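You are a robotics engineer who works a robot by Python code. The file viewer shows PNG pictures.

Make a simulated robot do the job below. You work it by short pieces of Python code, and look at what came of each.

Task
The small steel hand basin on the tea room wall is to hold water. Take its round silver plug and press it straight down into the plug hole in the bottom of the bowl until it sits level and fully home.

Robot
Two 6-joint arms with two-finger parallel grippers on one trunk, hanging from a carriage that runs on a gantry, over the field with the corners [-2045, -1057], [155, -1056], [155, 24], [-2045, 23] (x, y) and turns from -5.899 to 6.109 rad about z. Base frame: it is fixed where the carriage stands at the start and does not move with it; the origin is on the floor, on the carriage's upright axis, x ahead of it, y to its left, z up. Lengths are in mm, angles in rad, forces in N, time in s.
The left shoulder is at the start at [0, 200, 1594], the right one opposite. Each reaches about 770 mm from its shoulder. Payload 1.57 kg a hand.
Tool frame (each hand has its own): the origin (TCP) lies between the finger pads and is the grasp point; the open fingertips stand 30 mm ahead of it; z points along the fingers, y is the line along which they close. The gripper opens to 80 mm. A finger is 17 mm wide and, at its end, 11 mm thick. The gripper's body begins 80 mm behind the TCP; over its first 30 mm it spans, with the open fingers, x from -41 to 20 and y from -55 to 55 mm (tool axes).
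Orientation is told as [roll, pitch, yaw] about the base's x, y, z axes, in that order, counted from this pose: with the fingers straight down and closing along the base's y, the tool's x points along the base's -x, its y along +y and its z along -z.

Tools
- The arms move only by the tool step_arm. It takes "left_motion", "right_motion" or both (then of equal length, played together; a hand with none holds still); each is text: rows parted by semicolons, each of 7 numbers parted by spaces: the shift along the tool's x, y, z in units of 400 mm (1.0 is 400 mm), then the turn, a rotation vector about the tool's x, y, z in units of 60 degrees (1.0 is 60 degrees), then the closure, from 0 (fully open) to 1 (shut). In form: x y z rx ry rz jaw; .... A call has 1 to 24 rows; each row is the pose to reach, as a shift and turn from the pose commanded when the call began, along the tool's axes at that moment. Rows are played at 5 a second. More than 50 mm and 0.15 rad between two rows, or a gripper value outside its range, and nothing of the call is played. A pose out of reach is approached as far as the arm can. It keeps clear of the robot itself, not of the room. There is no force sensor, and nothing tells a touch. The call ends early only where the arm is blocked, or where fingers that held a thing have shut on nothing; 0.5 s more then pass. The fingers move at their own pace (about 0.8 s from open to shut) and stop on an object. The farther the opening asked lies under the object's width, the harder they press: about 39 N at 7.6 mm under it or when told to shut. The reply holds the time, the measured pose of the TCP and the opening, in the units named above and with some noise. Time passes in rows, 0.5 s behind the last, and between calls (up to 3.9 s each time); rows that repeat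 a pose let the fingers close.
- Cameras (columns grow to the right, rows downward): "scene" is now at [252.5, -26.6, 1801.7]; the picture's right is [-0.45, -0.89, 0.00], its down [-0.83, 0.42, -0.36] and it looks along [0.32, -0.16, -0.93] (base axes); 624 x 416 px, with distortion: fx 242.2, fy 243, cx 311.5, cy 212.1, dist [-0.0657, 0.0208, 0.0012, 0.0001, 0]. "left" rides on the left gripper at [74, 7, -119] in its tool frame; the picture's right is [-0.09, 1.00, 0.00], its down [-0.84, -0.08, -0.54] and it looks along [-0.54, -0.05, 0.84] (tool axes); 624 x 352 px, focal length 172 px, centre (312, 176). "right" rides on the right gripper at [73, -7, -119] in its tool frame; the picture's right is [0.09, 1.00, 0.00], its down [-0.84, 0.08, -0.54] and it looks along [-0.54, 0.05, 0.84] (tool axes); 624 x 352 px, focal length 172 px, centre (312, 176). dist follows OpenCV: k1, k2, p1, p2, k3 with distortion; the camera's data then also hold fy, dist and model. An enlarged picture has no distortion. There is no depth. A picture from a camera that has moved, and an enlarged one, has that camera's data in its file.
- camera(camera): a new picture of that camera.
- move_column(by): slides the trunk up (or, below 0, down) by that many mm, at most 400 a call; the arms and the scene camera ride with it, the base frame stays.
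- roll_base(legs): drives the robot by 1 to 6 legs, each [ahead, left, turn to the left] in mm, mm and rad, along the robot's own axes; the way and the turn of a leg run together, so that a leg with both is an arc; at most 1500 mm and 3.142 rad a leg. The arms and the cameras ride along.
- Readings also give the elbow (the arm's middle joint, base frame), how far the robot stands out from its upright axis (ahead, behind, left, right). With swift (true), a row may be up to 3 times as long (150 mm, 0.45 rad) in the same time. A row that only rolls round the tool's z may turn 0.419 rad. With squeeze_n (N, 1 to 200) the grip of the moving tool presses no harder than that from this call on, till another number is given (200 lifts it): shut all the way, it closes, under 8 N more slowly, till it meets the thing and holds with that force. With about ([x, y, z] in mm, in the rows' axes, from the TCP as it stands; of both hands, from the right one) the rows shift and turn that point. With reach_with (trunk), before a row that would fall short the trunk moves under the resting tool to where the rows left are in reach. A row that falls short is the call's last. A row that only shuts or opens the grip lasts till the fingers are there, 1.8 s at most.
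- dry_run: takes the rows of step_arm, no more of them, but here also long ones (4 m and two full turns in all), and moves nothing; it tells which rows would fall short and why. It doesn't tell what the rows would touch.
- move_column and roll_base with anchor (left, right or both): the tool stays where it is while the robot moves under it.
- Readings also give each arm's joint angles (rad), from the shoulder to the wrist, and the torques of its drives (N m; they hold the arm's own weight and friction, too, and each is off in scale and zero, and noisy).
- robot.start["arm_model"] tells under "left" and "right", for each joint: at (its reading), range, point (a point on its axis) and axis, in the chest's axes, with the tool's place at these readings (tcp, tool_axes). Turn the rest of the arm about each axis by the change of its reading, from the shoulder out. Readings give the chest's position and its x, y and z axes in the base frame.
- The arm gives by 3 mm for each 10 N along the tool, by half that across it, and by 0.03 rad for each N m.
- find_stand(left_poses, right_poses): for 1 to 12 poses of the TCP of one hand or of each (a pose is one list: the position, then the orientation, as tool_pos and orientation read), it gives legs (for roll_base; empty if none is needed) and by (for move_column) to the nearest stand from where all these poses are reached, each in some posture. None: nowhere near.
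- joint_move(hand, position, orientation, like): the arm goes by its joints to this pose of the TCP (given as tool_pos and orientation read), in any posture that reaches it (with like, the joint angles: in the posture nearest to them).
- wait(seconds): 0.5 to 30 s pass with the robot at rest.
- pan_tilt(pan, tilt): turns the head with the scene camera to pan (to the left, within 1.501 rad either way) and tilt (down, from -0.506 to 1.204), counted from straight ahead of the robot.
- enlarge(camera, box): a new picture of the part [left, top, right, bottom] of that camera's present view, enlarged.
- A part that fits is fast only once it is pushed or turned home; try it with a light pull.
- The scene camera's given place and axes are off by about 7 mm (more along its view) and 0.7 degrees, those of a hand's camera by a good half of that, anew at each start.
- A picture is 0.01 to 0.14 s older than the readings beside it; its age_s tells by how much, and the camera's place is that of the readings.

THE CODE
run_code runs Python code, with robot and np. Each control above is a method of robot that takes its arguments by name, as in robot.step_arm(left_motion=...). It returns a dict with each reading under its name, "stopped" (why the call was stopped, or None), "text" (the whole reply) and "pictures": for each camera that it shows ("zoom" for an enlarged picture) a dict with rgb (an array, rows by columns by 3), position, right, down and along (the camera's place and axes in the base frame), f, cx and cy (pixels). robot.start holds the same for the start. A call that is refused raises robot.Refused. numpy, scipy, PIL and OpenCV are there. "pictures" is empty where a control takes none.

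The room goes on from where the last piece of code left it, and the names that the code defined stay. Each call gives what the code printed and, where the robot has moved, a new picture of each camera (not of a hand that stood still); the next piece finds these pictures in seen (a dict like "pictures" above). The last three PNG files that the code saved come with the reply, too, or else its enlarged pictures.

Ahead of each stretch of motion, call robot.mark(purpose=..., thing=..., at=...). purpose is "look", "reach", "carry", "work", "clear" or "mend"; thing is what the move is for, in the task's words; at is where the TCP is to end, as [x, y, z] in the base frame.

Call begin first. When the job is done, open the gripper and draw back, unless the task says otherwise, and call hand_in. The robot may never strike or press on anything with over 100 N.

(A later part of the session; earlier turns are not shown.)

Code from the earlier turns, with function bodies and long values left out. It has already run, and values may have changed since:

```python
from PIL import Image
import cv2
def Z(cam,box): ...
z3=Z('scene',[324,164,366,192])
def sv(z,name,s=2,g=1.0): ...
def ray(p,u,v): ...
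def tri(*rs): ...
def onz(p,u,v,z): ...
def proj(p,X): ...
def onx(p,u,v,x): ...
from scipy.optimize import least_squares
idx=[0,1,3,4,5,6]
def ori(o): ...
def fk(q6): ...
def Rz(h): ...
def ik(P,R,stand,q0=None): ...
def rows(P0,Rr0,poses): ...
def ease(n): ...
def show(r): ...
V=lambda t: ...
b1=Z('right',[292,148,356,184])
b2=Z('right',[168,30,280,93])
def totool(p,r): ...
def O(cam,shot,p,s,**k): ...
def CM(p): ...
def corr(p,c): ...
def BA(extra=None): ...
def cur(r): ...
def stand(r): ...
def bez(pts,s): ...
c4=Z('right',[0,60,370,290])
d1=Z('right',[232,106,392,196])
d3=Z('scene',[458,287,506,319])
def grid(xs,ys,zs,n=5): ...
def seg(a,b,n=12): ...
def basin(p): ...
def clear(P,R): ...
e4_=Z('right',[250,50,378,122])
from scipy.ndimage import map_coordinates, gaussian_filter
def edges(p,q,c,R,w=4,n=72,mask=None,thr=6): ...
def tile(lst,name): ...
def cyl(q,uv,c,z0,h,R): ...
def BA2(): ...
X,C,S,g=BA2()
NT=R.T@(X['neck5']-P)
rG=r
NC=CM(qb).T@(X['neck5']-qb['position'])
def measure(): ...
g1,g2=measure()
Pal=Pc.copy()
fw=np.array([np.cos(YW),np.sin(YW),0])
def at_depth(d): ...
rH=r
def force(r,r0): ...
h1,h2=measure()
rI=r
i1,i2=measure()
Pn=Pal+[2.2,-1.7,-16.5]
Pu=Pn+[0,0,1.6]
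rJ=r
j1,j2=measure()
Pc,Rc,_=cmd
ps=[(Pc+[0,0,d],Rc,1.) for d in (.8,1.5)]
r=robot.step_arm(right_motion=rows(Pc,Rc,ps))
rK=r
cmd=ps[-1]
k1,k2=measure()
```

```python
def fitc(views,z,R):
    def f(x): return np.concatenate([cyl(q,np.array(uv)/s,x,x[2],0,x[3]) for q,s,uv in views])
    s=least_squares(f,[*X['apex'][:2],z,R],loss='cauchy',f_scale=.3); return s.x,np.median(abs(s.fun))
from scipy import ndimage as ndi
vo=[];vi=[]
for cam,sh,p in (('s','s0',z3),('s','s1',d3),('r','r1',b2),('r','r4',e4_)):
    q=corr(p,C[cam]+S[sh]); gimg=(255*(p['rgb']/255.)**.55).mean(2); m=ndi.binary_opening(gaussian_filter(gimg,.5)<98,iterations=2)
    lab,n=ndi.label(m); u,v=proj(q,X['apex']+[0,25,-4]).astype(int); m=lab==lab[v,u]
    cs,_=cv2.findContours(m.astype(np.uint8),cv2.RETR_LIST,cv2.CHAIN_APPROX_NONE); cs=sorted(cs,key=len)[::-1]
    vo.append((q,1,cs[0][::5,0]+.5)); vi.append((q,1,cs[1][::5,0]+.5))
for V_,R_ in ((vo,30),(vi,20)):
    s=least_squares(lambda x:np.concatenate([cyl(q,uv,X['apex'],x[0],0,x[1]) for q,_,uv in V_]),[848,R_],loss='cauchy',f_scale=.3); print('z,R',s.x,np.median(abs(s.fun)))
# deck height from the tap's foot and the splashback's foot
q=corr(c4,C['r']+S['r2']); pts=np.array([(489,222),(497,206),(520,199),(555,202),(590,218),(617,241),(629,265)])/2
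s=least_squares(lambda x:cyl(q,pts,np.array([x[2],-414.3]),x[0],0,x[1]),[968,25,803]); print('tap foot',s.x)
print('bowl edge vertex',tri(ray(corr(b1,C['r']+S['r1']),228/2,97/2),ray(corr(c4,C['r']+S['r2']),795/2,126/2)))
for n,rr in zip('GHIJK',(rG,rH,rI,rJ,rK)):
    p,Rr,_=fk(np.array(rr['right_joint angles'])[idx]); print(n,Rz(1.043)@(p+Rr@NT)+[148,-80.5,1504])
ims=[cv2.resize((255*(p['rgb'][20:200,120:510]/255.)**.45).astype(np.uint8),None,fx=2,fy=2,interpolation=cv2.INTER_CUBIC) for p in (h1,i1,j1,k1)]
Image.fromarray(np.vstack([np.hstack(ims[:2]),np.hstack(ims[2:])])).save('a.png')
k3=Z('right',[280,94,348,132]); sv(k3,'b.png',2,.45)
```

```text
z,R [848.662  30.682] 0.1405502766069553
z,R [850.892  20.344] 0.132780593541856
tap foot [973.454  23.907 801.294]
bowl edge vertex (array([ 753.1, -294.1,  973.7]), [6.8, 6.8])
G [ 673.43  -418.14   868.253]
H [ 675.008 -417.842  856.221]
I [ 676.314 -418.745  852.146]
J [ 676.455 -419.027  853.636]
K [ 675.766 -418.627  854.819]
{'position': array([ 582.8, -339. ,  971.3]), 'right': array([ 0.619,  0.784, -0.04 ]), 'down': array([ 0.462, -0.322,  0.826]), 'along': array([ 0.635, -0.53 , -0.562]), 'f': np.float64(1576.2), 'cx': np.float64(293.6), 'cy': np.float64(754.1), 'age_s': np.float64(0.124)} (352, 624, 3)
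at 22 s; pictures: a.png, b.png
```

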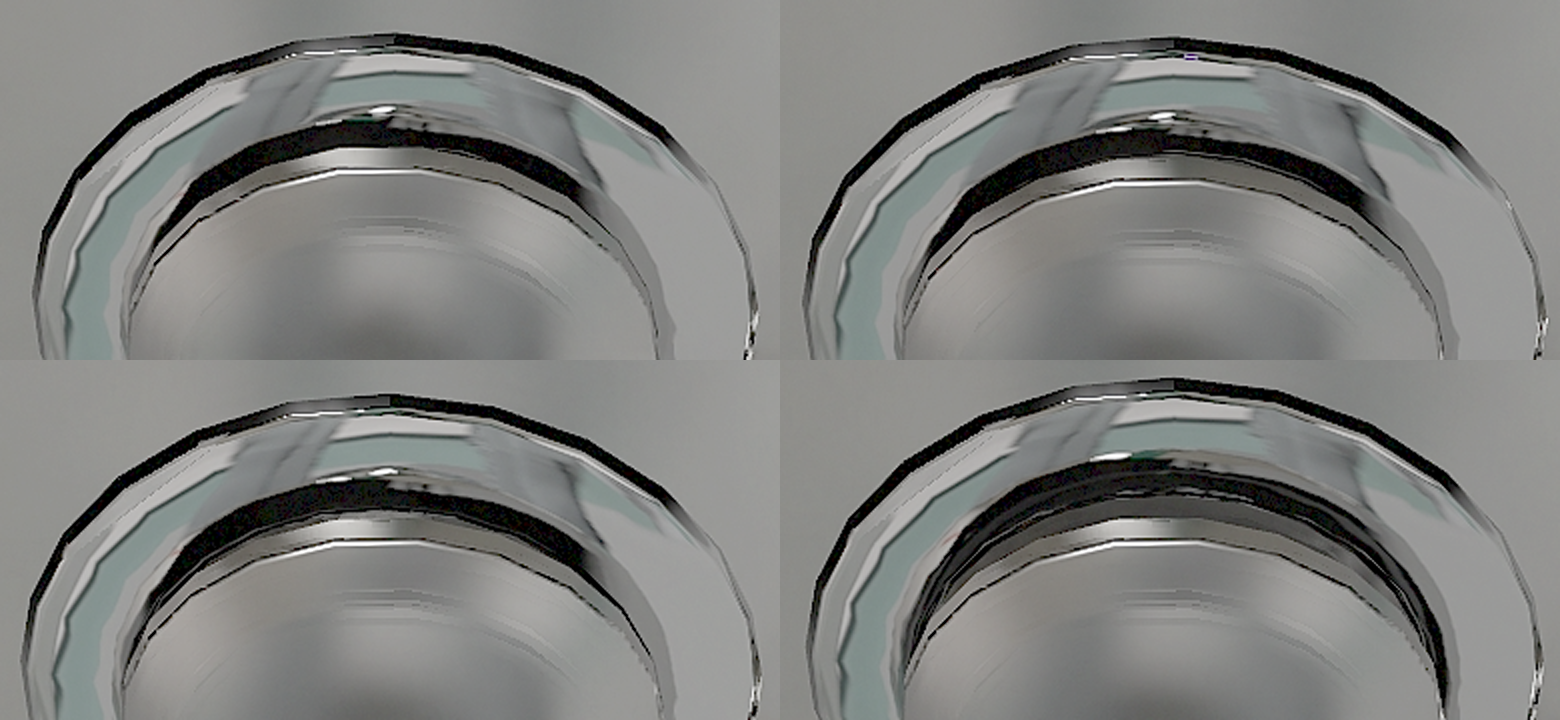

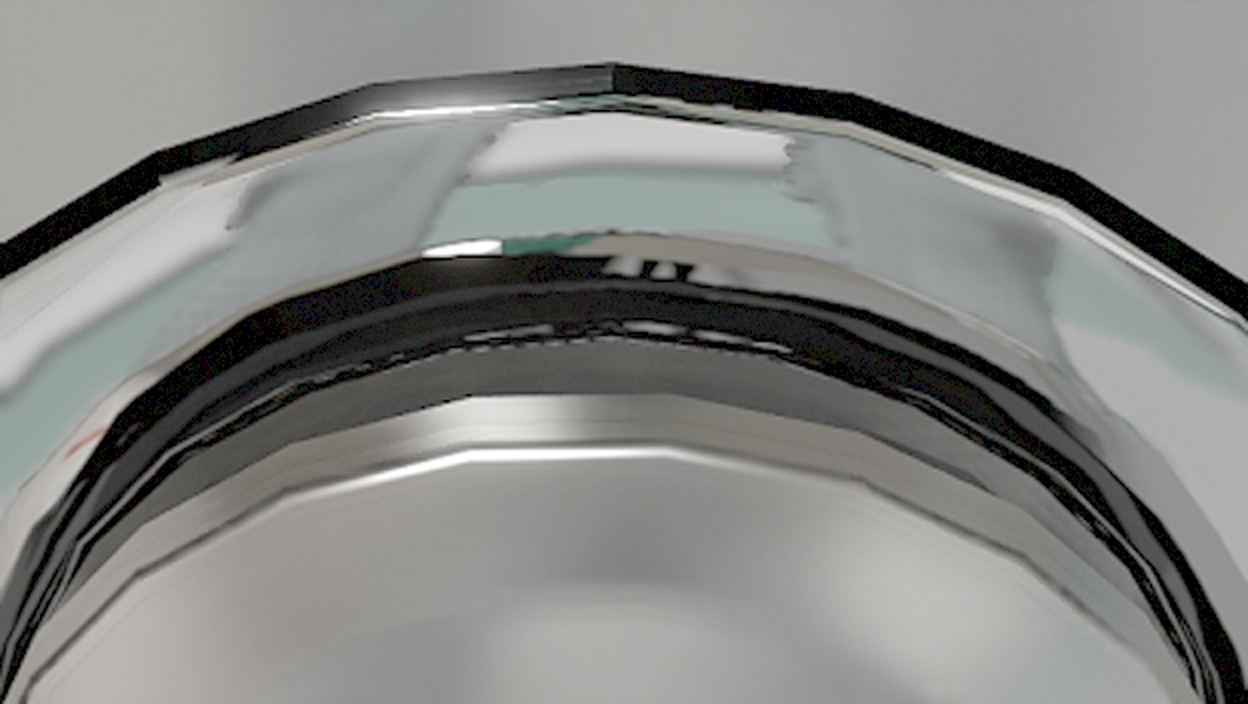

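```python
r=robot.camera(camera='right'); print(r.keys()); print(r['text'])
def plugfit(p,N):
    q=corr(p,C['r']); uv=edges(p,q,N-[0,0,4.5],g[5]-.3,w=2.0,mask=lambda u,v:(330<v<510),thr=5)
    return uv
# knob and neck in the hand after the slip
for nm,p,p2,nk,ns,fe in (('G',g1,g2,(631,451),(669,392),311),('H',h1,h2,(630,452),(616,390),311),('I',i1,i2,(630,467),(613,387),307),('J',j1,j2,(630,467),(622,388),314),('K',k1,k2,(630,467),(632,388),311)):
    q=corr(p,C['r']); uv=edges(p,q,np.r_[X['apex'][:2],g[0]],g[2],mask=lambda u,v:v<470 and (v<430 or u<380 or u>880))
    F=least_squares(lambda x:cyl(q,uv,x,x[2],0,g[2]),np.r_[X['apex'][:2],g[0]],loss='cauchy',f_scale=.3).x
    q2=corr(p2,C['s']+S['s5']); uv2=edges(p2,q2,np.r_[X['apex'][:2],g[0]],g[2],mask=lambda u,v:u<640 and v<530)
    F2=np.r_[least_squares(lambda x:cyl(q2,uv2,x,g[0],0,g[2]),X['apex'][:2],loss='cauchy',f_scale=.3).x,g[0]]
    o,d=ray(q,nk[0]/2,nk[1]/2); wd={'G':530,'H':530}.get(nm,542); N=o+d*(NC[2]*530/wd)/(d@q['along'])
    print(nm,'neck-flange (hand)',N-F,' scene at that height',onz(q2,ns[0]/2,ns[1]/2,g[0]+(N-F)[2])-F2)
for p in (d1,g1,h1,k1):
    gi=gaussian_filter((255*(p['rgb']/255.)**.55).mean(2),.5); v0=int(p['cy']-(138 if p is not k1 else 131))
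    a=np.abs(np.gradient(gi[v0-8:v0-2].mean(0))); b=np.abs(np.gradient(gi[v0+2:v0+8].mean(0))); print(a[176:190].round(0),b[444:458].round(0))
```

```text
dict_keys(['stopped', 'text', 'taken', 'pictures'])
taken
G neck-flange (hand) [ 0.104 -0.143 20.174]  scene at that height [ 0.301 -0.842 20.174]
H neck-flange (hand) [ 0.678 -0.581  7.764]  scene at that height [ 0.817 -1.095  7.764]
I neck-flange (hand) [ 1.074 -0.798  7.886]  scene at that height [ 1.263 -1.305  7.886]
J neck-flange (hand) [ 1.085 -0.321  8.542]  scene at that height [ 1.317 -0.884  8.542]
K neck-flange (hand) [ 1.305 -0.906 10.53 ]  scene at that height [ 1.443 -1.366 10.53 ]
[0. 0. 0. 0. 0. 0. 0. 8. 5. 3. 1. 1. 0. 0.] [0. 1. 0. 3. 7. 2. 6. 1. 1. 1. 1. 1. 1. 1.]
[1. 1. 1. 0. 0. 0. 1. 6. 9. 1. 5. 2. 1. 1.] [ 0.  0.  3. 16. 19. 20. 14.  1.  1.  0.  0.  0.  0.  0.]
[ 5.  2.  0.  7. 16. 15.  3.  0.  2.  7.  3.  0.  1.  1.] [ 0.  2.  1. 26. 20. 13. 11.  2.  1.  0.  0.  0.  2. 12.]
[ 3.  2. 10. 14. 15.  0. 11.  3.  0.  0.  1.  1.  1.  1.] [ 0.  0.  1.  0.  2.  1.  5. 13.  1.  7.  1.  1.  4.  7.]
at 22 s; pictures: none, as the robot has not moved
```

```python
Pc,Rc,_=cmd
Pt=Pc+[-1.35,1.05,16]
ps=[(bez([Pc,Pc+[0,0,10],Pt],s),Rc,1.) for s in ease(4)]
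robot.mark(purpose='mend',thing='round silver plug',at=[float(x) for x in Pt])
r=robot.step_arm(right_motion=rows(Pc,Rc,ps)); show(r); rL=r; cmd=ps[-1]; print(cmd[0])
q=corr(k1,C['r']); o,d=ray(q,315,233.5); NC0=NC.copy(); NC=CM(q).T@(d*(NC0[2]*530/542)/(d@q['along']))
print('force',force(r,rG)); l1,l2=measure()
```

```text
stopped None
t 23.3
right_tool_pos [668.4, -411.4, 905.5]
right_orientation [-0.003, -0.404, -0.751]
right_opening 19.0
right_joint angles [1.585, 0.297, 0.0, 0.93, -0.113, -0.836, 0.271]
right_joint torques [1.18, 7.72, -0.22, 3.83, 0.02, 0.25, -0.22]
robot x, y, heading [150.1, -83.2, 1.041]
chest position [148.0, -80.5, 1503.9]
[ 668.217 -412.197  906.755]
force [-3.444  1.084  3.851]
{'position': array([ 580.3, -338.7,  986.7]), 'right': array([ 0.619,  0.785, -0.039]), 'down': array([ 0.461, -0.323,  0.826]), 'along': array([ 0.636, -0.529, -0.562]), 'f': np.float64(669.9), 'cx': np.float64(312.0), 'cy': np.float64(335.9), 'age_s': np.float64(0.106)} (352, 624, 3)
flange [ 672.667 -417.75   848.293] neck [ 672.542 -417.074  874.402] diff [  0.125  -0.677 -26.109] 39 0.0942434326941779
{'position': array([ 298.7,  124.8, 1711.6]), 'right': array([ 0.544, -0.839,  0.   ]), 'down': array([-0.782, -0.507, -0.362]), 'along': array([ 0.304,  0.197, -0.932]), 'f': np.float64(2291.8), 'cx': np.float64(-1543.8), 'cy': np.float64(-683.4), 'age_s': np.float64(0.098)} (414, 624, 3)
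axis in scene [(10, array([621., 391.])), (15, array([643., 390.])), (20, array([665., 390.])), (25, array([687., 390.]))]
at 23 s; pictures: scene, right, a.png, b.png
```

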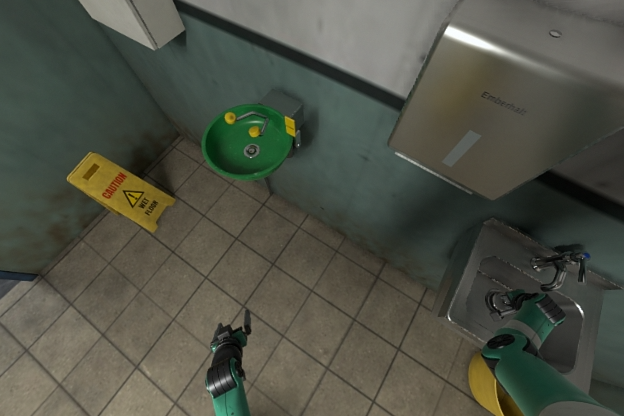

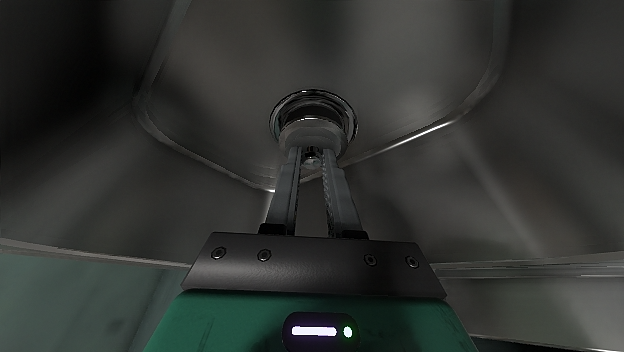

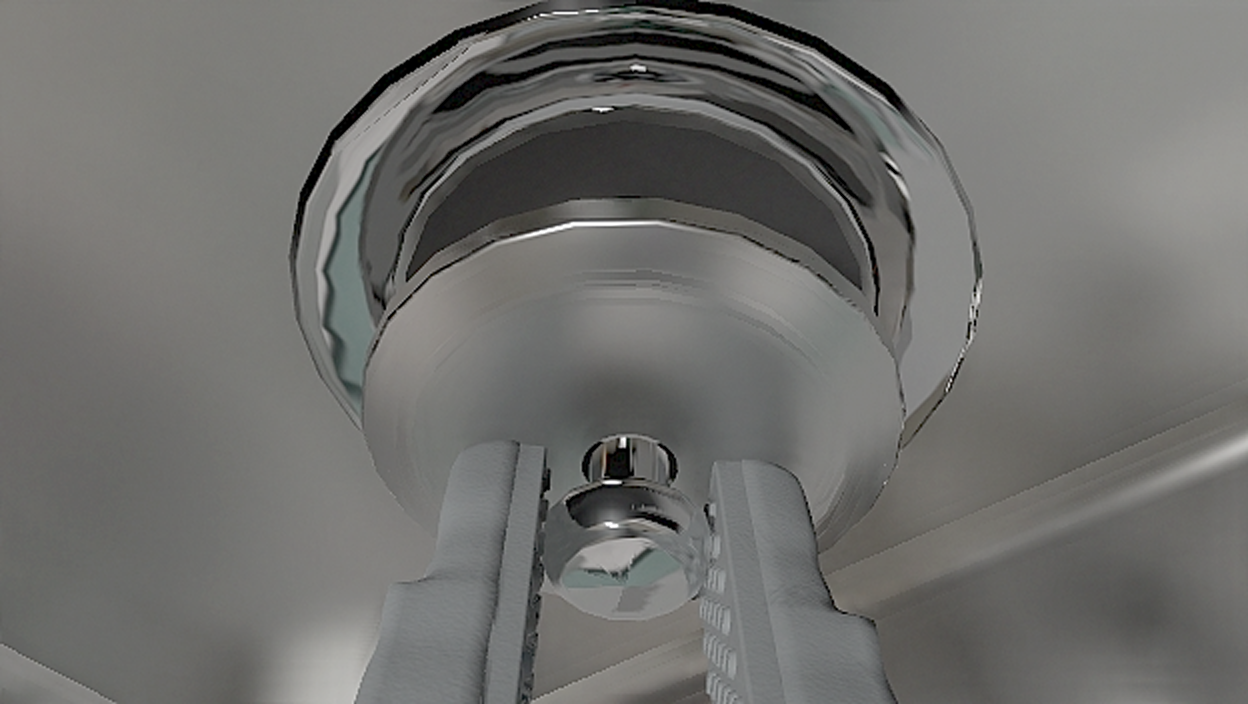

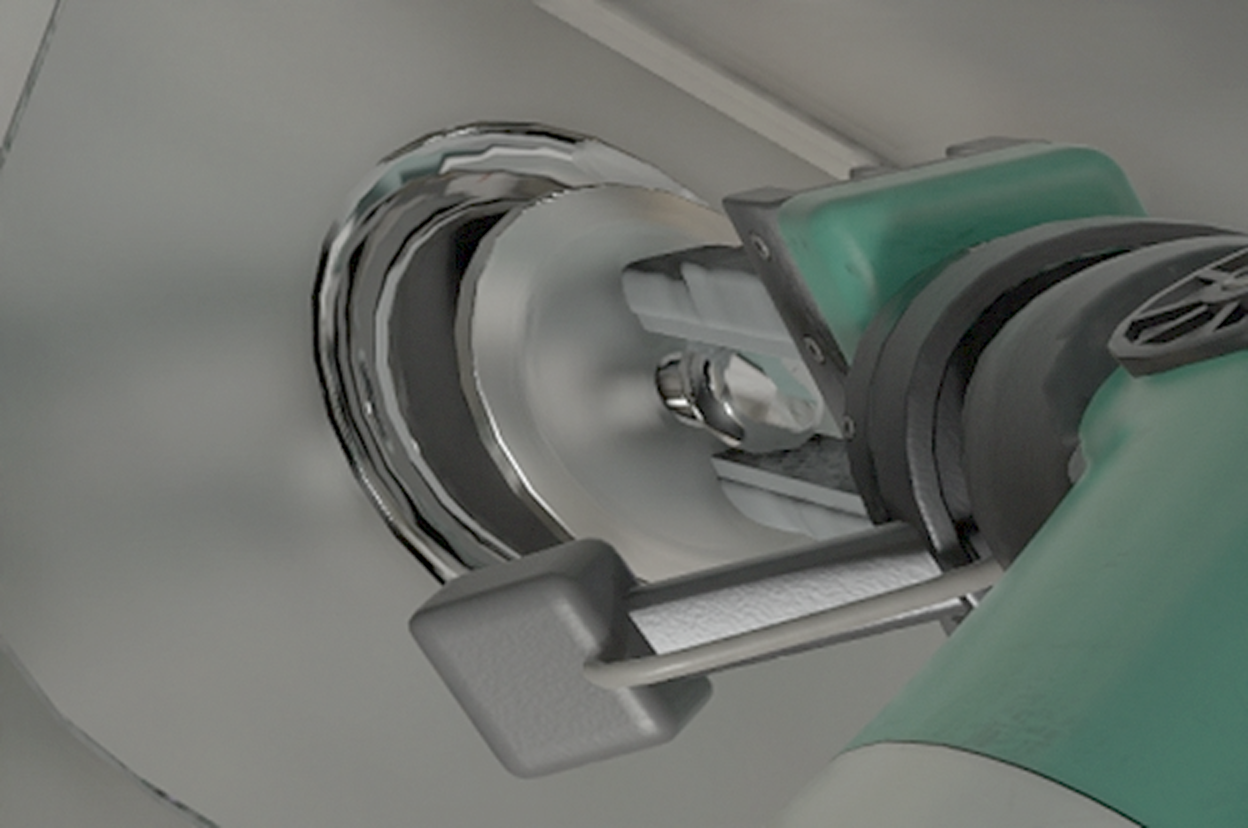

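```python
Pc,Rc,_=cmd; Pal2=Pc.copy()
def at2(d): return Pal2+np.array([0,-.35,0])*min(1,max(d,0)/8)+[0,0,-d]-fw*.25*max(0,d-18.3)
ps=[(at2(d),Rc,1.) for d in (3,8,12.5,16,19,22,25,27.5,29.5,30.8)]
robot.mark(purpose='work',thing='round silver plug',at=[float(x) for x in at2(18.3)])
r=robot.step_arm(right_motion=rows(Pc,Rc,ps)); show(r); rM=r; cmd=ps[-1]; print(cmd[0])
print('force',force(r,rG)); m1,m2=measure()
```

```text
stopped stopped in row 10 (right hand): the arm was blocked; the commanded pose is now the measured one
t 25.9
right_tool_pos [669.2, -410.5, 887.3]
right_orientation [-0.002, -0.408, -0.753]
right_opening 19.0
right_joint angles [1.58, 0.347, 0.0, 0.752, -0.136, -0.705, 0.304]
right_joint torques [0.61, 7.62, -0.47, 2.53, 0.07, 0.37, -0.21]
robot x, y, heading [150.3, -83.3, 1.041]
chest position [148.8, -80.0, 1503.7]
[ 665.93  -410.417  875.955]
force [ 2.154 -1.42  -6.515]
{'position': array([ 580.6, -337.2,  967.8]), 'right': array([ 0.621,  0.783, -0.039]), 'down': array([ 0.457, -0.321,  0.83 ]), 'along': array([ 0.637, -0.533, -0.557]), 'f': np.float64(669.9), 'cx': np.float64(312.0), 'cy': np.float64(335.9), 'age_s': np.float64(0.111)} (352, 624, 3)
flange [ 672.694 -417.225  848.576] neck [ 673.201 -416.181  856.233] diff [-0.507 -1.044 -7.657] 40 0.09376776642735862
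{'position': array([ 298.9,  124.6, 1710.9]), 'right': array([ 0.544, -0.839,  0.   ]), 'down': array([-0.782, -0.507, -0.362]), 'along': array([ 0.304,  0.197, -0.932]), 'f': np.float64(2291.8), 'cx': np.float64(-1543.8), 'cy': np.float64(-683.4), 'age_s': np.float64(0.103)} (414, 624, 3)
axis in scene [(10, array([621., 391.])), (15, array([643., 390.])), (20, array([665., 390.])), (25, array([687., 390.]))]
at 26 s; pictures: scene, right, a.png, b.png
```

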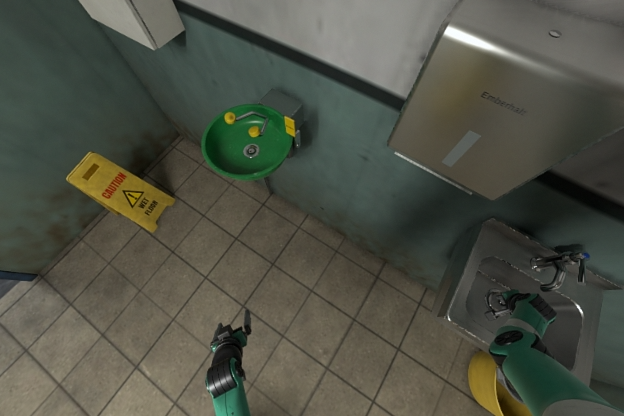

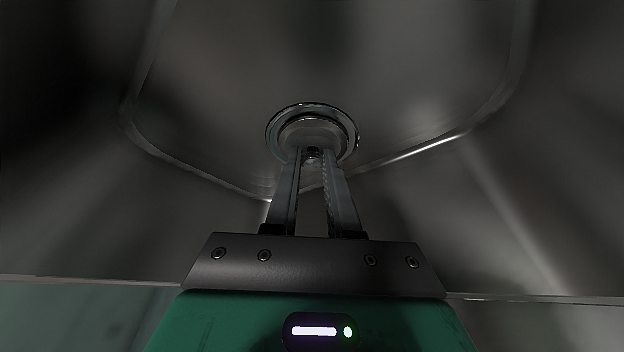

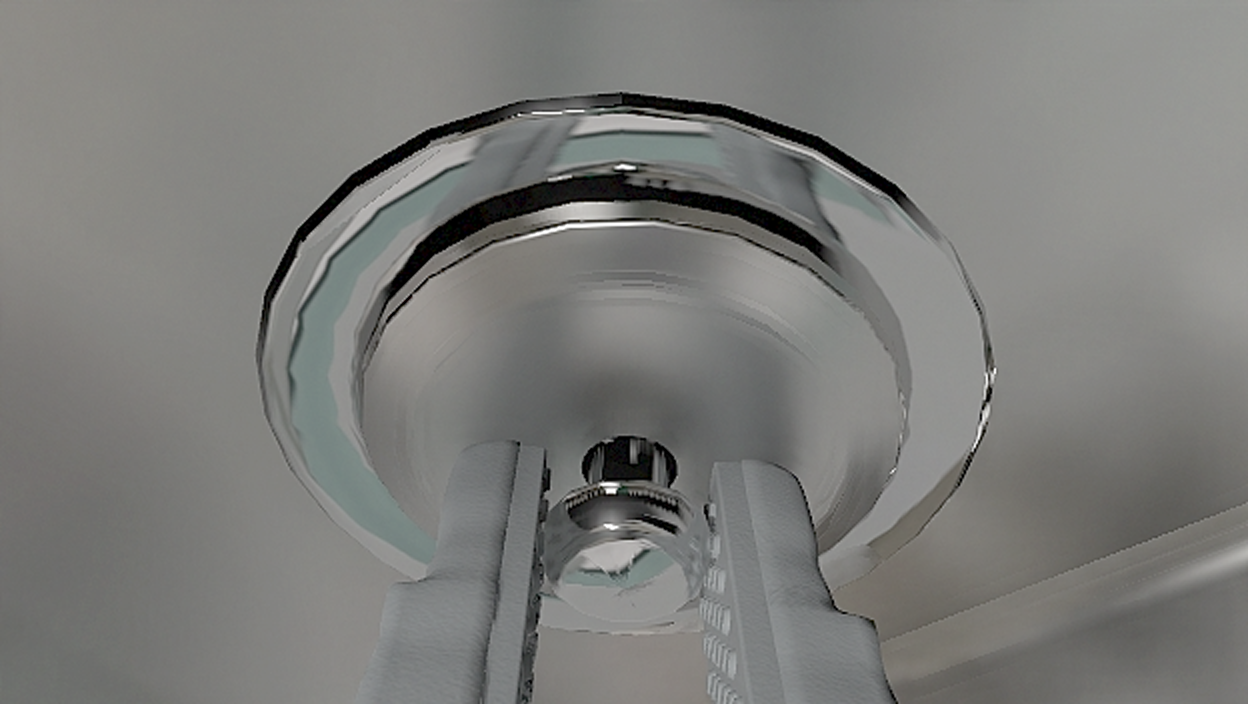

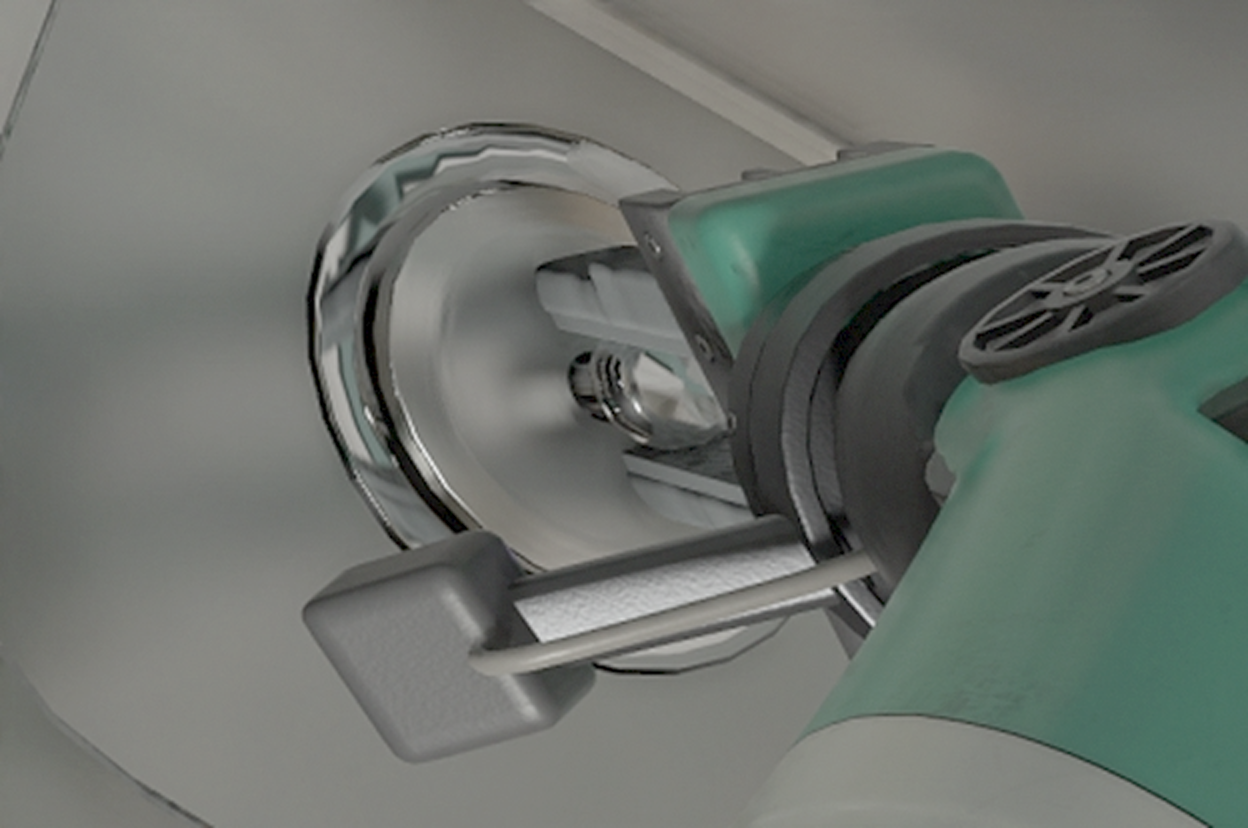

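```python
Pc,Rc=cur(rM)
ps=[(Pc+[0,0,d],Rc,1.) for d in (0,.3,.7,1.4,2.2,3.1,4)]
robot.mark(purpose='work',thing='round silver plug',at=[float(x) for x in ps[-1][0]])
r=robot.step_arm(right_motion=rows(Pc,Rc,ps),squeeze_n=4); show(r); rN=r; cmd=ps[-1]; print(cmd[0])
print('force',force(r,rG)); n1,n2=measure()
```

```text
stopped None
t 27.6
right_tool_pos [669.0, -410.4, 892.4]
right_orientation [-0.001, -0.41, -0.754]
right_opening 19.9
right_joint angles [1.581, 0.33, 0.0, 0.808, -0.129, -0.742, 0.295]
right_joint torques [0.43, 7.98, -0.58, 3.58, 0.03, 0.26, -0.23]
robot x, y, heading [150.1, -83.2, 1.041]
chest position [148.6, -80.7, 1504.5]
[ 669.2 -410.5  891.3]
force [-1.738  1.675  2.453]
{'position': array([ 582.1, -337.1,  973.3]), 'right': array([ 0.621,  0.783, -0.04 ]), 'down': array([ 0.457, -0.321,  0.83 ]), 'along': array([ 0.637, -0.533, -0.557]), 'f': np.float64(669.9), 'cx': np.float64(312.0), 'cy': np.float64(335.9), 'age_s': np.float64(0.127)} (352, 624, 3)
flange [ 674.311 -417.174  849.107] neck [ 674.642 -416.156  861.733] diff [ -0.331  -1.018 -12.626] 44 0.0935550547921089
{'position': array([ 298.7,  124.8, 1711.7]), 'right': array([ 0.544, -0.839, -0.   ]), 'down': array([-0.782, -0.507, -0.362]), 'along': array([ 0.304,  0.197, -0.932]), 'f': np.float64(2291.8), 'cx': np.float64(-1543.8), 'cy': np.float64(-683.4), 'age_s': np.float64(0.119)} (414, 624, 3)
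axis in scene [(10, array([621., 391.])), (15, array([643., 390.])), (20, array([665., 390.])), (25, array([687., 390.]))]
at 28 s; pictures: scene, right, a.png, b.png
```

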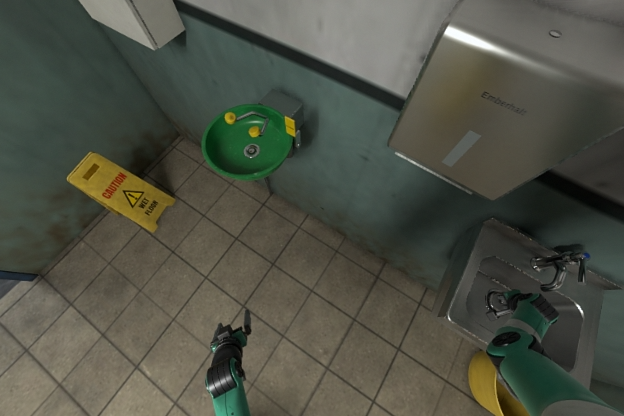

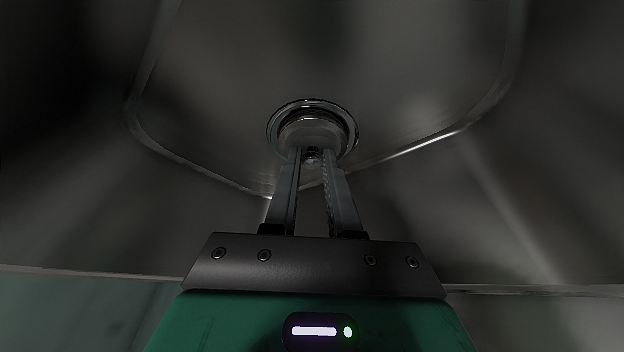

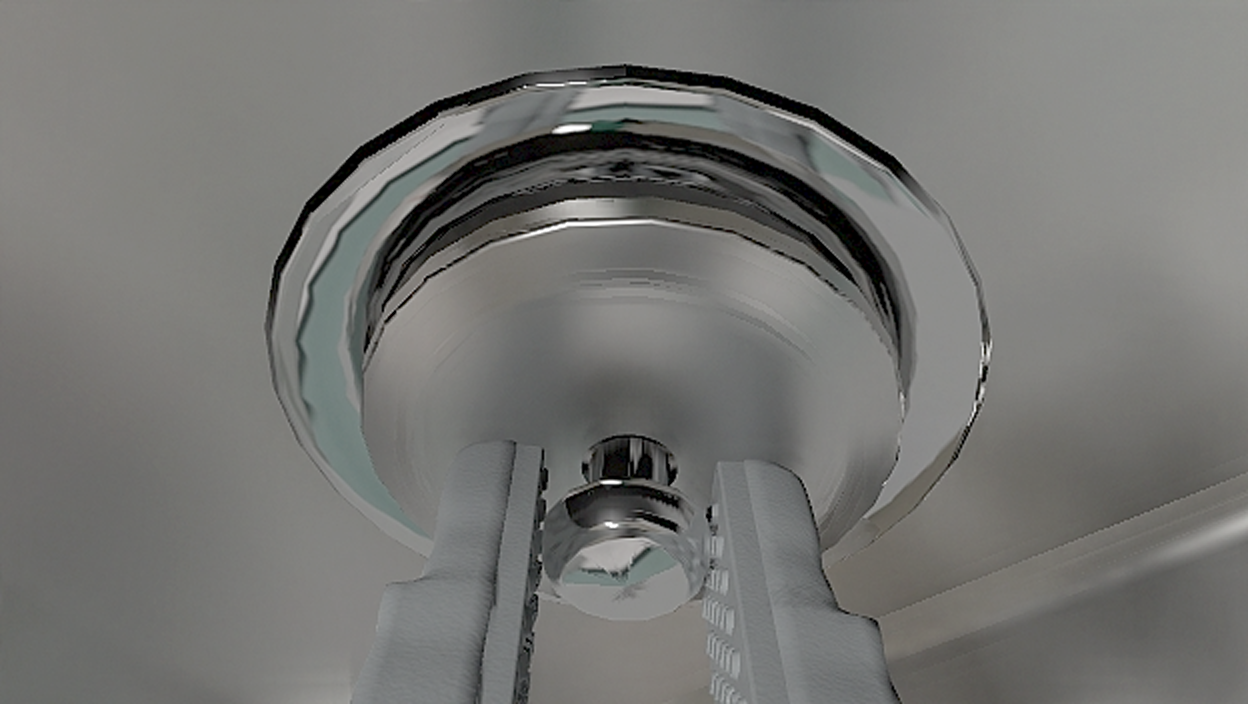

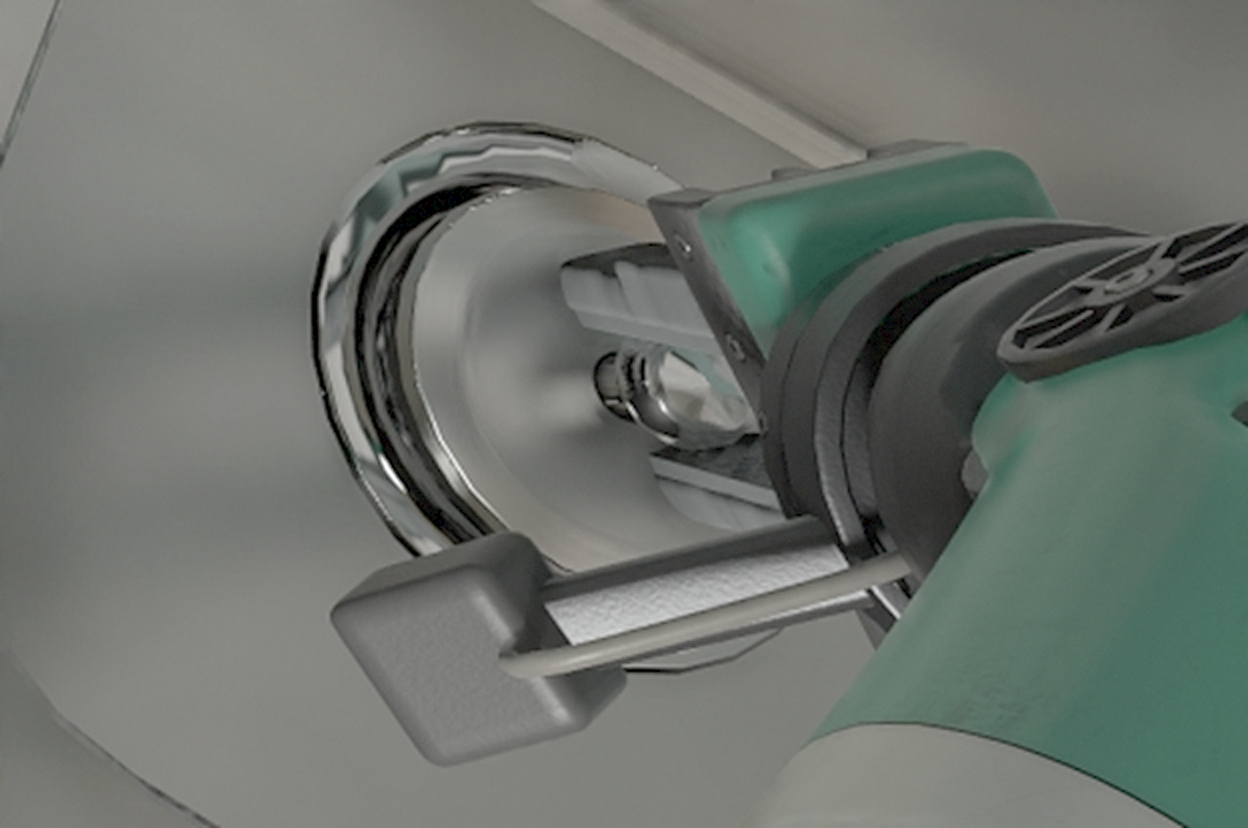

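```python
Pc,Rc,_=cmd; Pm,Rm=cur(rN); q=corr(n1,C['r']); NT=Rm.T@(q['position']+CM(q)@NC-Pm); print(NT)
N0=Pc+Rc@NT; o0=np.array(rM['right_orientation']); o1=o0+[0,.007,0]; ot=o0+[0,-.12,0]
Nh=N0+[-.38,-.87,2.]; Nt=N0+[0,0,50]-fw*6
up_=[];dn=[]
for s in ease(6):
    Rr=ori(bez([o0,o0,ot],s)); up_.append((bez([N0,N0+[0,0,25],Nt],s)-Rr@NT,Rr,1.))
for s in ease(8):
    Rr=ori(bez([ot,o1,o1],s)); dn.append((bez([Nt,Nh+[0,0,22],Nh],s)-Rr@NT,Rr,1.))
ps=up_+dn; chk=[(ik(p,R,stand(rN))[2],clear(p,R)) for p,R,j in ps]; print(chk)
mo=rows(Pc,Rc,ps); d=robot.dry_run(right_motion=mo)['text']; print(d)
if 'would fall short' not in d and min(c[1][0][0] for c in chk)>10:
    robot.mark(purpose='mend',thing='round silver plug',at=[float(x) for x in ps[-1][0]])
    r=robot.step_arm(right_motion=mo,squeeze_n=20); show(r); rO=r; cmd=ps[-1]; print(cmd[0]); o1_,o2_=measure()
```

```text
[ 4.838 -0.302 31.335]
[(0.199, ((24, 'box'), (12, 'cam'))), (0.146, ((22, 'box'), (15, 'cam'))), (0.101, ((21, 'box'), (20, 'cam'))), (0.075, ((22, 'box'), (24, 'cam'))), (0.069, ((28, 'box'), (24, 'cam'))), (0.072, ((32, 'box'), (24, 'cam'))), (0.069, ((29, 'box'), (24, 'cam'))), (0.068, ((25, 'box'), (24, 'cam'))), (0.076, ((21, 'box'), (24, 'cam'))), (0.095, ((20, 'box'), (21, 'cam'))), (0.125, ((20, 'box'), (18, 'cam'))), (0.161, ((21, 'box'), (14, 'cam'))), (0.193, ((23, 'box'), (13, 'cam'))), (0.213, ((24, 'box'), (12, 'cam')))]
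every row is in reach
stopped None
t 30.8
right_tool_pos [667.4, -410.4, 896.9]
right_orientation [-0.002, -0.401, -0.754]
right_opening 19.5
right_joint angles [1.587, 0.325, 0.0, 0.833, -0.12, -0.766, 0.283]
right_joint torques [0.36, 8.93, -0.49, 2.85, -0.05, 0.42, -0.15]
robot x, y, heading [150.1, -83.2, 1.041]
chest position [148.6, -80.7, 1504.5]
[ 668.977 -411.517  893.355]
{'position': array([ 580.3, -338. ,  975.2]), 'right': array([ 0.619,  0.784, -0.039]), 'down': array([ 0.462, -0.324,  0.826]), 'along': array([ 0.635, -0.53 , -0.563]), 'f': np.float64(669.9), 'cx': np.float64(312.0), 'cy': np.float64(335.9), 'age_s': np.float64(0.119)} (352, 624, 3)
flange [ 673.235 -416.931  846.809] neck [ 672.326 -416.424  862.756] diff [  0.909  -0.507 -15.947] 43 0.06741994912420779
{'position': array([ 298.7,  124.8, 1711.7]), 'right': array([ 0.544, -0.839,  0.   ]), 'down': array([-0.782, -0.507, -0.362]), 'along': array([ 0.304,  0.197, -0.932]), 'f': np.float64(2291.8), 'cx': np.float64(-1543.8), 'cy': np.float64(-683.4), 'age_s': np.float64(0.11)} (414, 624, 3)
axis in scene [(10, array([620., 391.])), (15, array([642., 391.])), (20, array([664., 390.])), (25, array([687., 390.]))]
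at 31 s; pictures: scene, a.png, b.png
```

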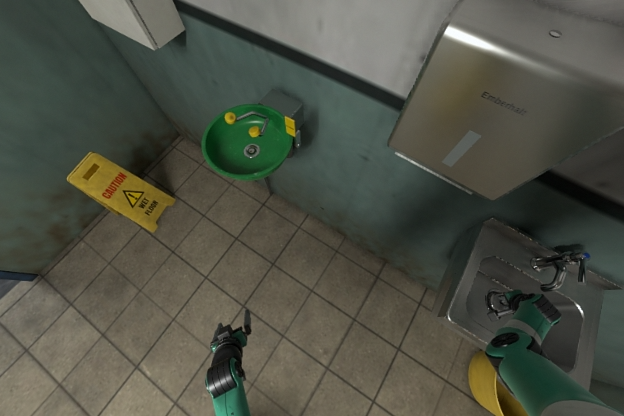

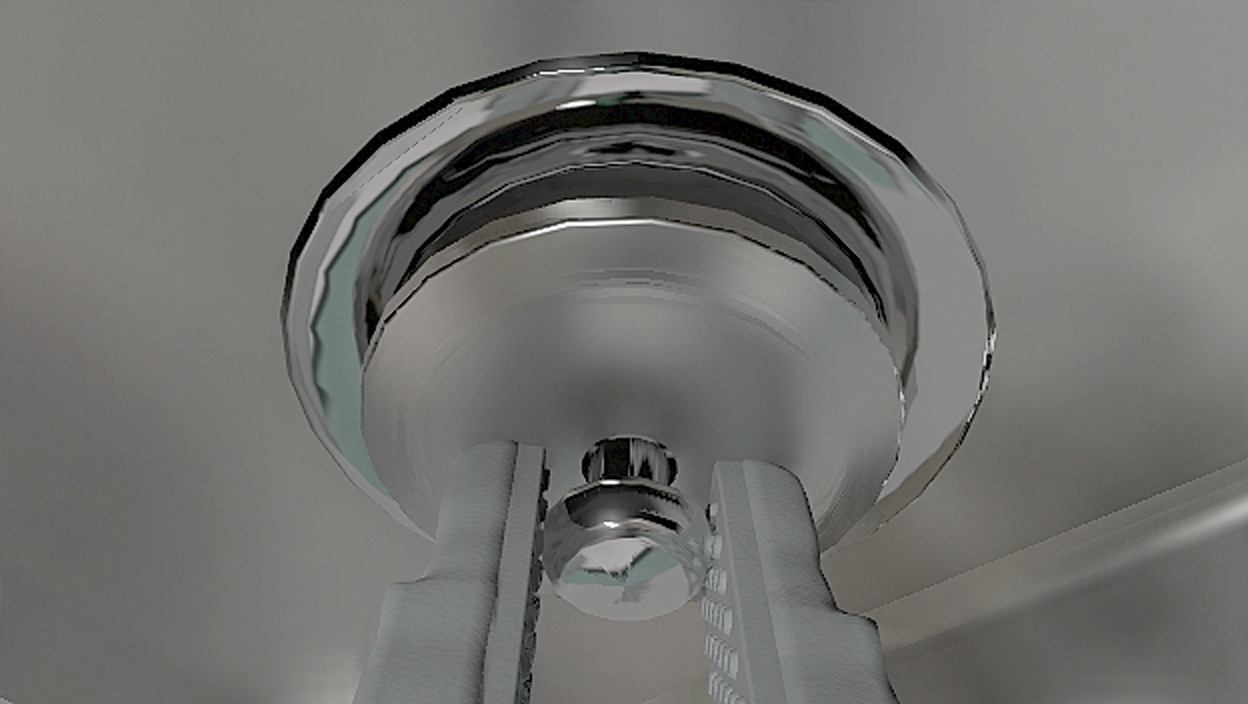

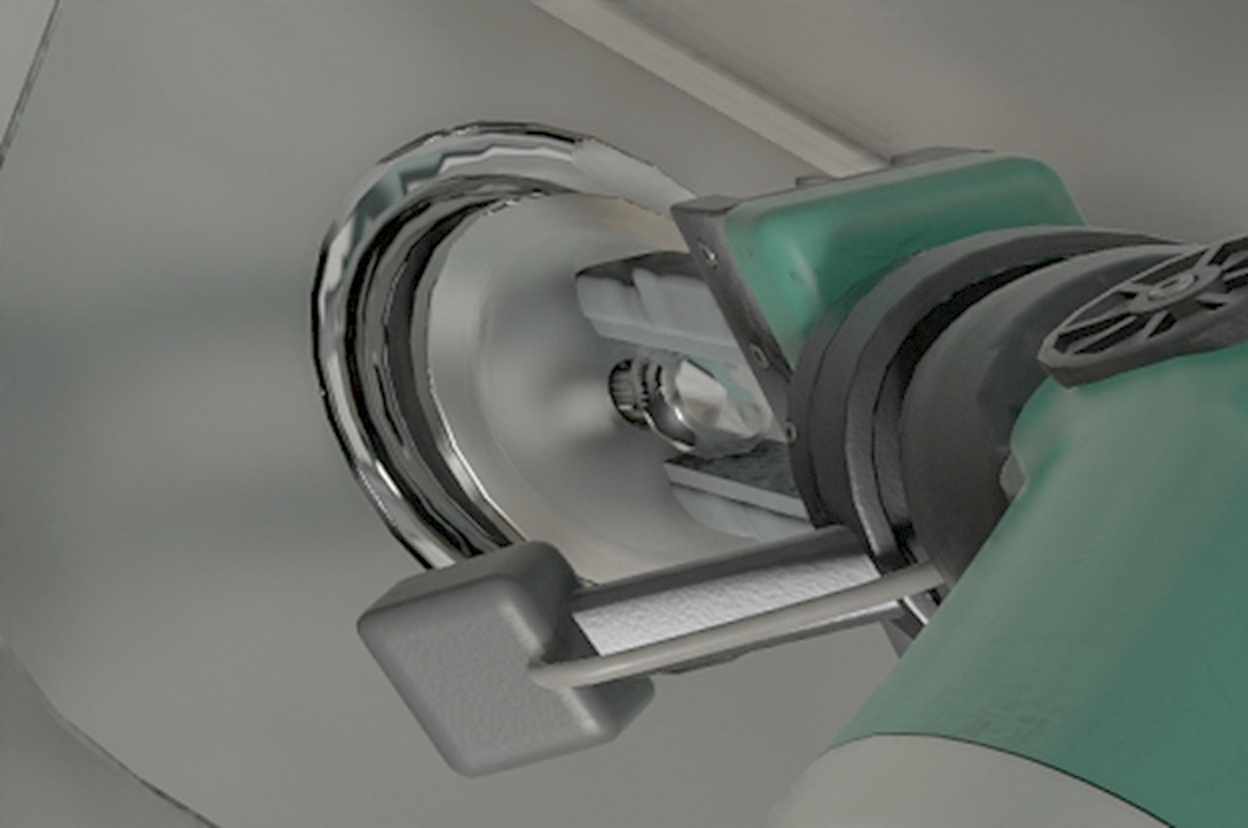

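```python
Pc,Rc,_=cmd; Pt=Pc+[.85,-.4,-6]
ps=[(bez([Pc,Pt+[0,0,2.5],Pt],s),Rc,1.) for s in ease(3)]
robot.mark(purpose='work',thing='round silver plug',at=[float(x) for x in Pt])
r=robot.step_arm(right_motion=rows(Pc,Rc,ps),squeeze_n=1.5); show(r); rP=r; cmd=ps[-1]; print(cmd[0]); p1_,p2_=measure()
```

```text
stopped None
t 31.8
right_tool_pos [668.4, -412.1, 888.7]
right_orientation [-0.002, -0.401, -0.754]
right_opening 20.3
right_joint angles [1.587, 0.354, 0.0, 0.75, -0.127, -0.714, 0.293]
right_joint torques [-0.08, 9.22, -0.37, 2.96, -0.1, 0.41, -0.15]
robot x, y, heading [150.1, -83.2, 1.041]
chest position [148.6, -80.7, 1504.5]
[ 669.827 -411.917  887.355]
{'position': array([ 580.8, -338.7,  969.4]), 'right': array([ 0.62 ,  0.783, -0.037]), 'down': array([ 0.459, -0.325,  0.827]), 'along': array([ 0.636, -0.53 , -0.561]), 'f': np.float64(669.9), 'cx': np.float64(312.0), 'cy': np.float64(335.9), 'age_s': np.float64(0.118)} (352, 624, 3)
flange [ 673.263 -416.865  848.014] neck [ 673.091 -417.134  857.204] diff [ 0.172  0.269 -9.19 ] 41 0.07196073154626248
{'position': array([ 298.7,  124.8, 1711.7]), 'right': array([ 0.544, -0.839,  0.   ]), 'down': array([-0.782, -0.507, -0.362]), 'along': array([ 0.304,  0.197, -0.932]), 'f': np.float64(2291.8), 'cx': np.float64(-1543.8), 'cy': np.float64(-683.4), 'age_s': np.float64(0.109)} (414, 624, 3)
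axis in scene [(10, array([620., 391.])), (15, array([642., 390.])), (20, array([664., 390.])), (25, array([687., 390.]))]
at 32 s; pictures: scene, right, a.png, b.png
```

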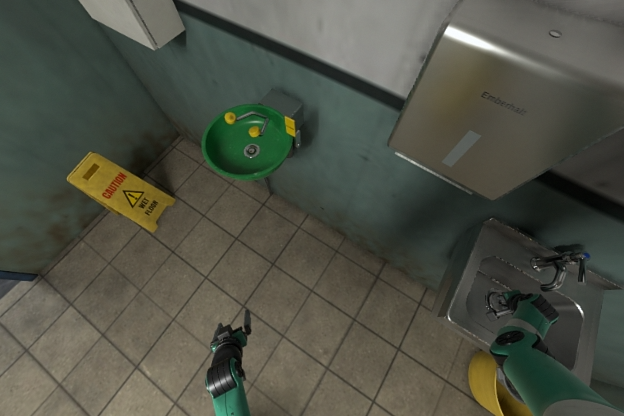

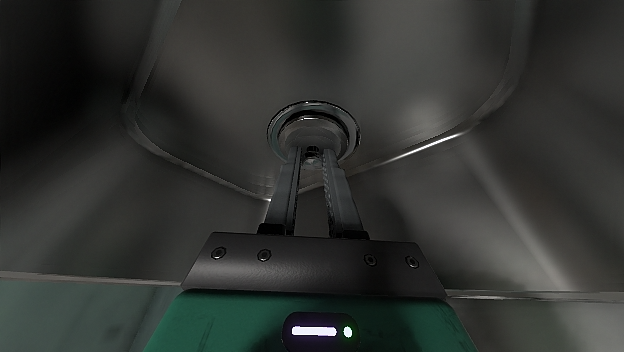

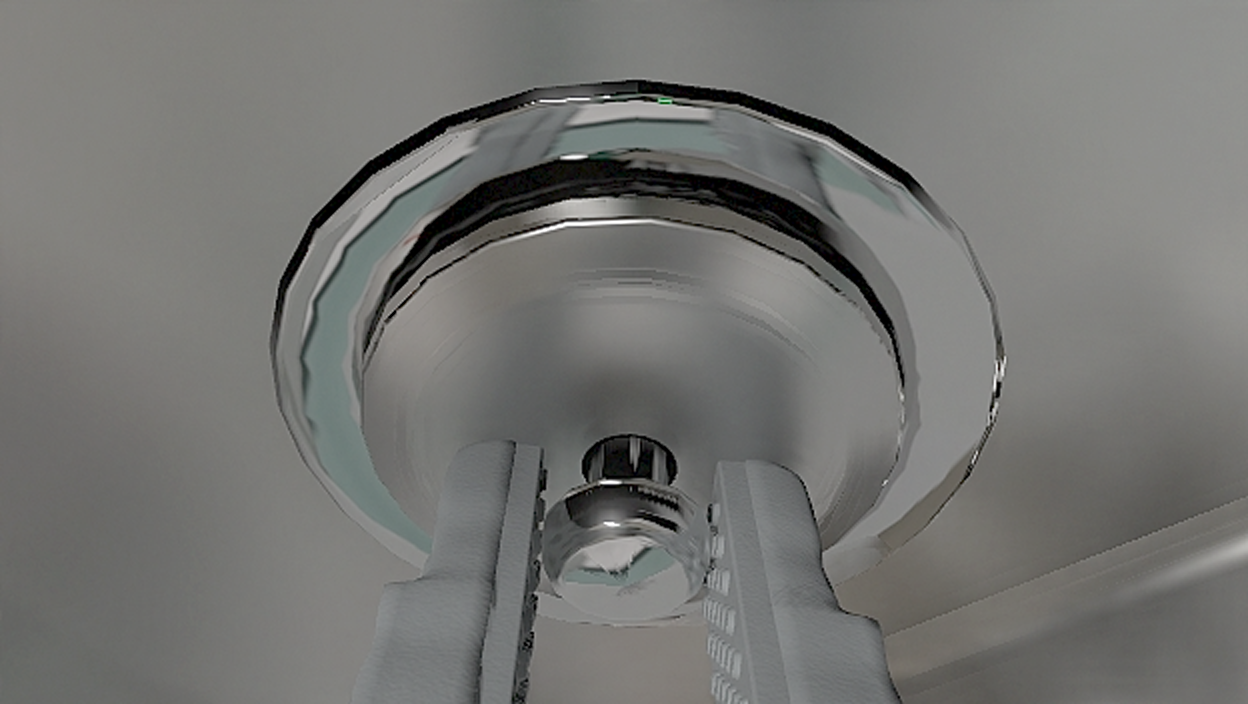

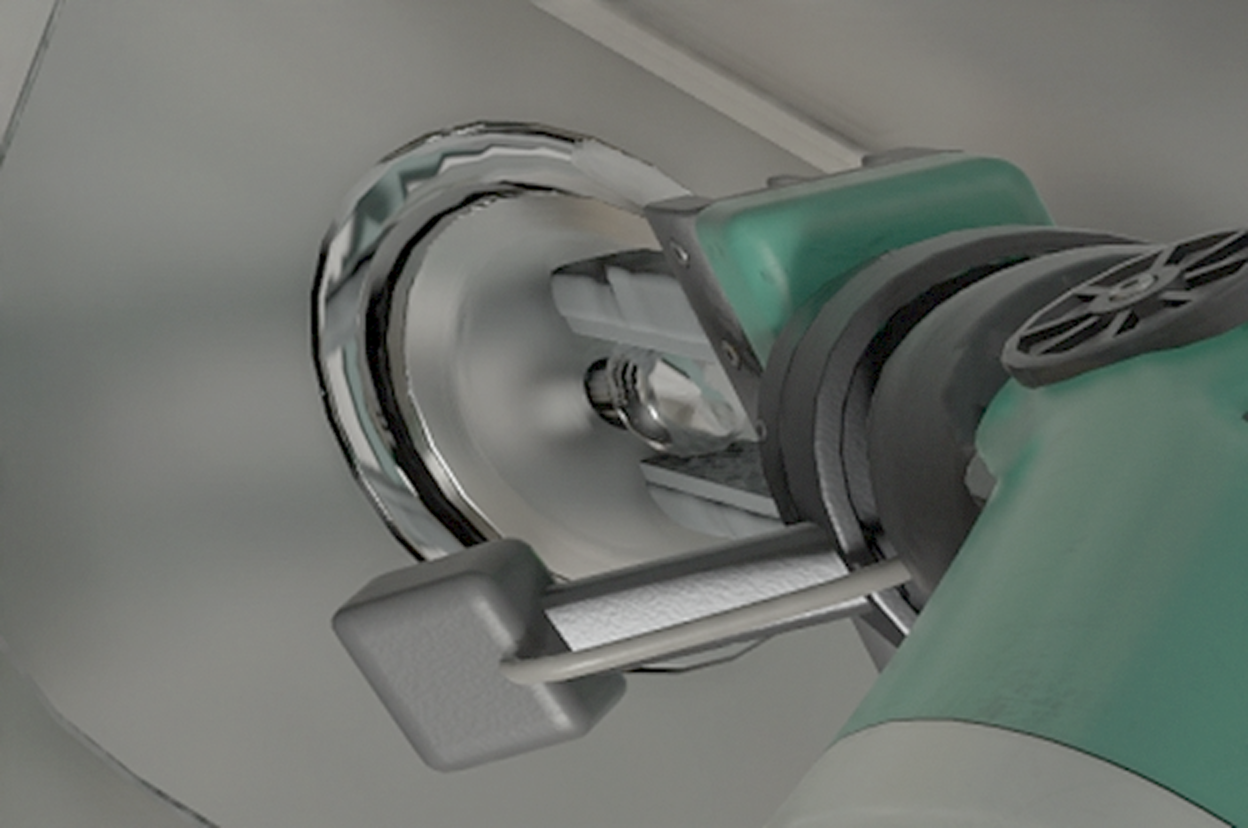

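```python
Pc,Rc,_=cmd; Pal3=Pc.copy()
def at3(d): return Pal3+[0,0,-d]-fw*.12*max(0,d-1.5)
ps=[(at3(d),Rc,1.) for d in (1.2,2.8,4.8,6.8,8.3)]
robot.mark(purpose='work',thing='round silver plug',at=[float(x) for x in at3(1.5)])
r=robot.step_arm(right_motion=rows(Pc,Rc,ps)); show(r); rQ=r; cmd=ps[-1]; print(cmd[0]); print('force',force(r,rP)); q1_,q2_=measure()
```

```text
stopped None
t 33.2
right_tool_pos [669.9, -411.7, 886.6]
right_orientation [-0.001, -0.399, -0.754]
right_opening 20.4
right_joint angles [1.585, 0.365, 0.0, 0.723, -0.129, -0.702, 0.295]
right_joint torques [-0.84, 3.59, -0.76, -0.46, 0.57, 0.54, -0.2]
robot x, y, heading [150.0, -83.2, 1.041]
chest position [148.4, -80.9, 1504.8]
[ 669.23  -411.361  879.055]
force [  8.181  -3.232 -25.424]
{'position': array([ 581.2, -338. ,  968.7]), 'right': array([ 0.621,  0.783, -0.038]), 'down': array([ 0.463, -0.327,  0.824]), 'along': array([ 0.632, -0.529, -0.566]), 'f': np.float64(669.9), 'cx': np.float64(312.0), 'cy': np.float64(335.9), 'age_s': np.float64(0.117)} (352, 624, 3)
flange [ 672.632 -416.291  848.38 ] neck [ 672.844 -416.29   855.86 ] diff [-0.213 -0.    -7.481] 40 0.08504922466777032
{'position': array([ 298.6,  124.6, 1712. ]), 'right': array([ 0.543, -0.839,  0.   ]), 'down': array([-0.782, -0.507, -0.362]), 'along': array([ 0.304,  0.197, -0.932]), 'f': np.float64(2291.8), 'cx': np.float64(-1543.8), 'cy': np.float64(-683.4), 'age_s': np.float64(0.109)} (414, 624, 3)
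axis in scene [(10, array([616., 388.])), (15, array([638., 387.])), (20, array([660., 387.])), (25, array([682., 387.]))]
at 33 s; pictures: scene, a.png, b.png
```

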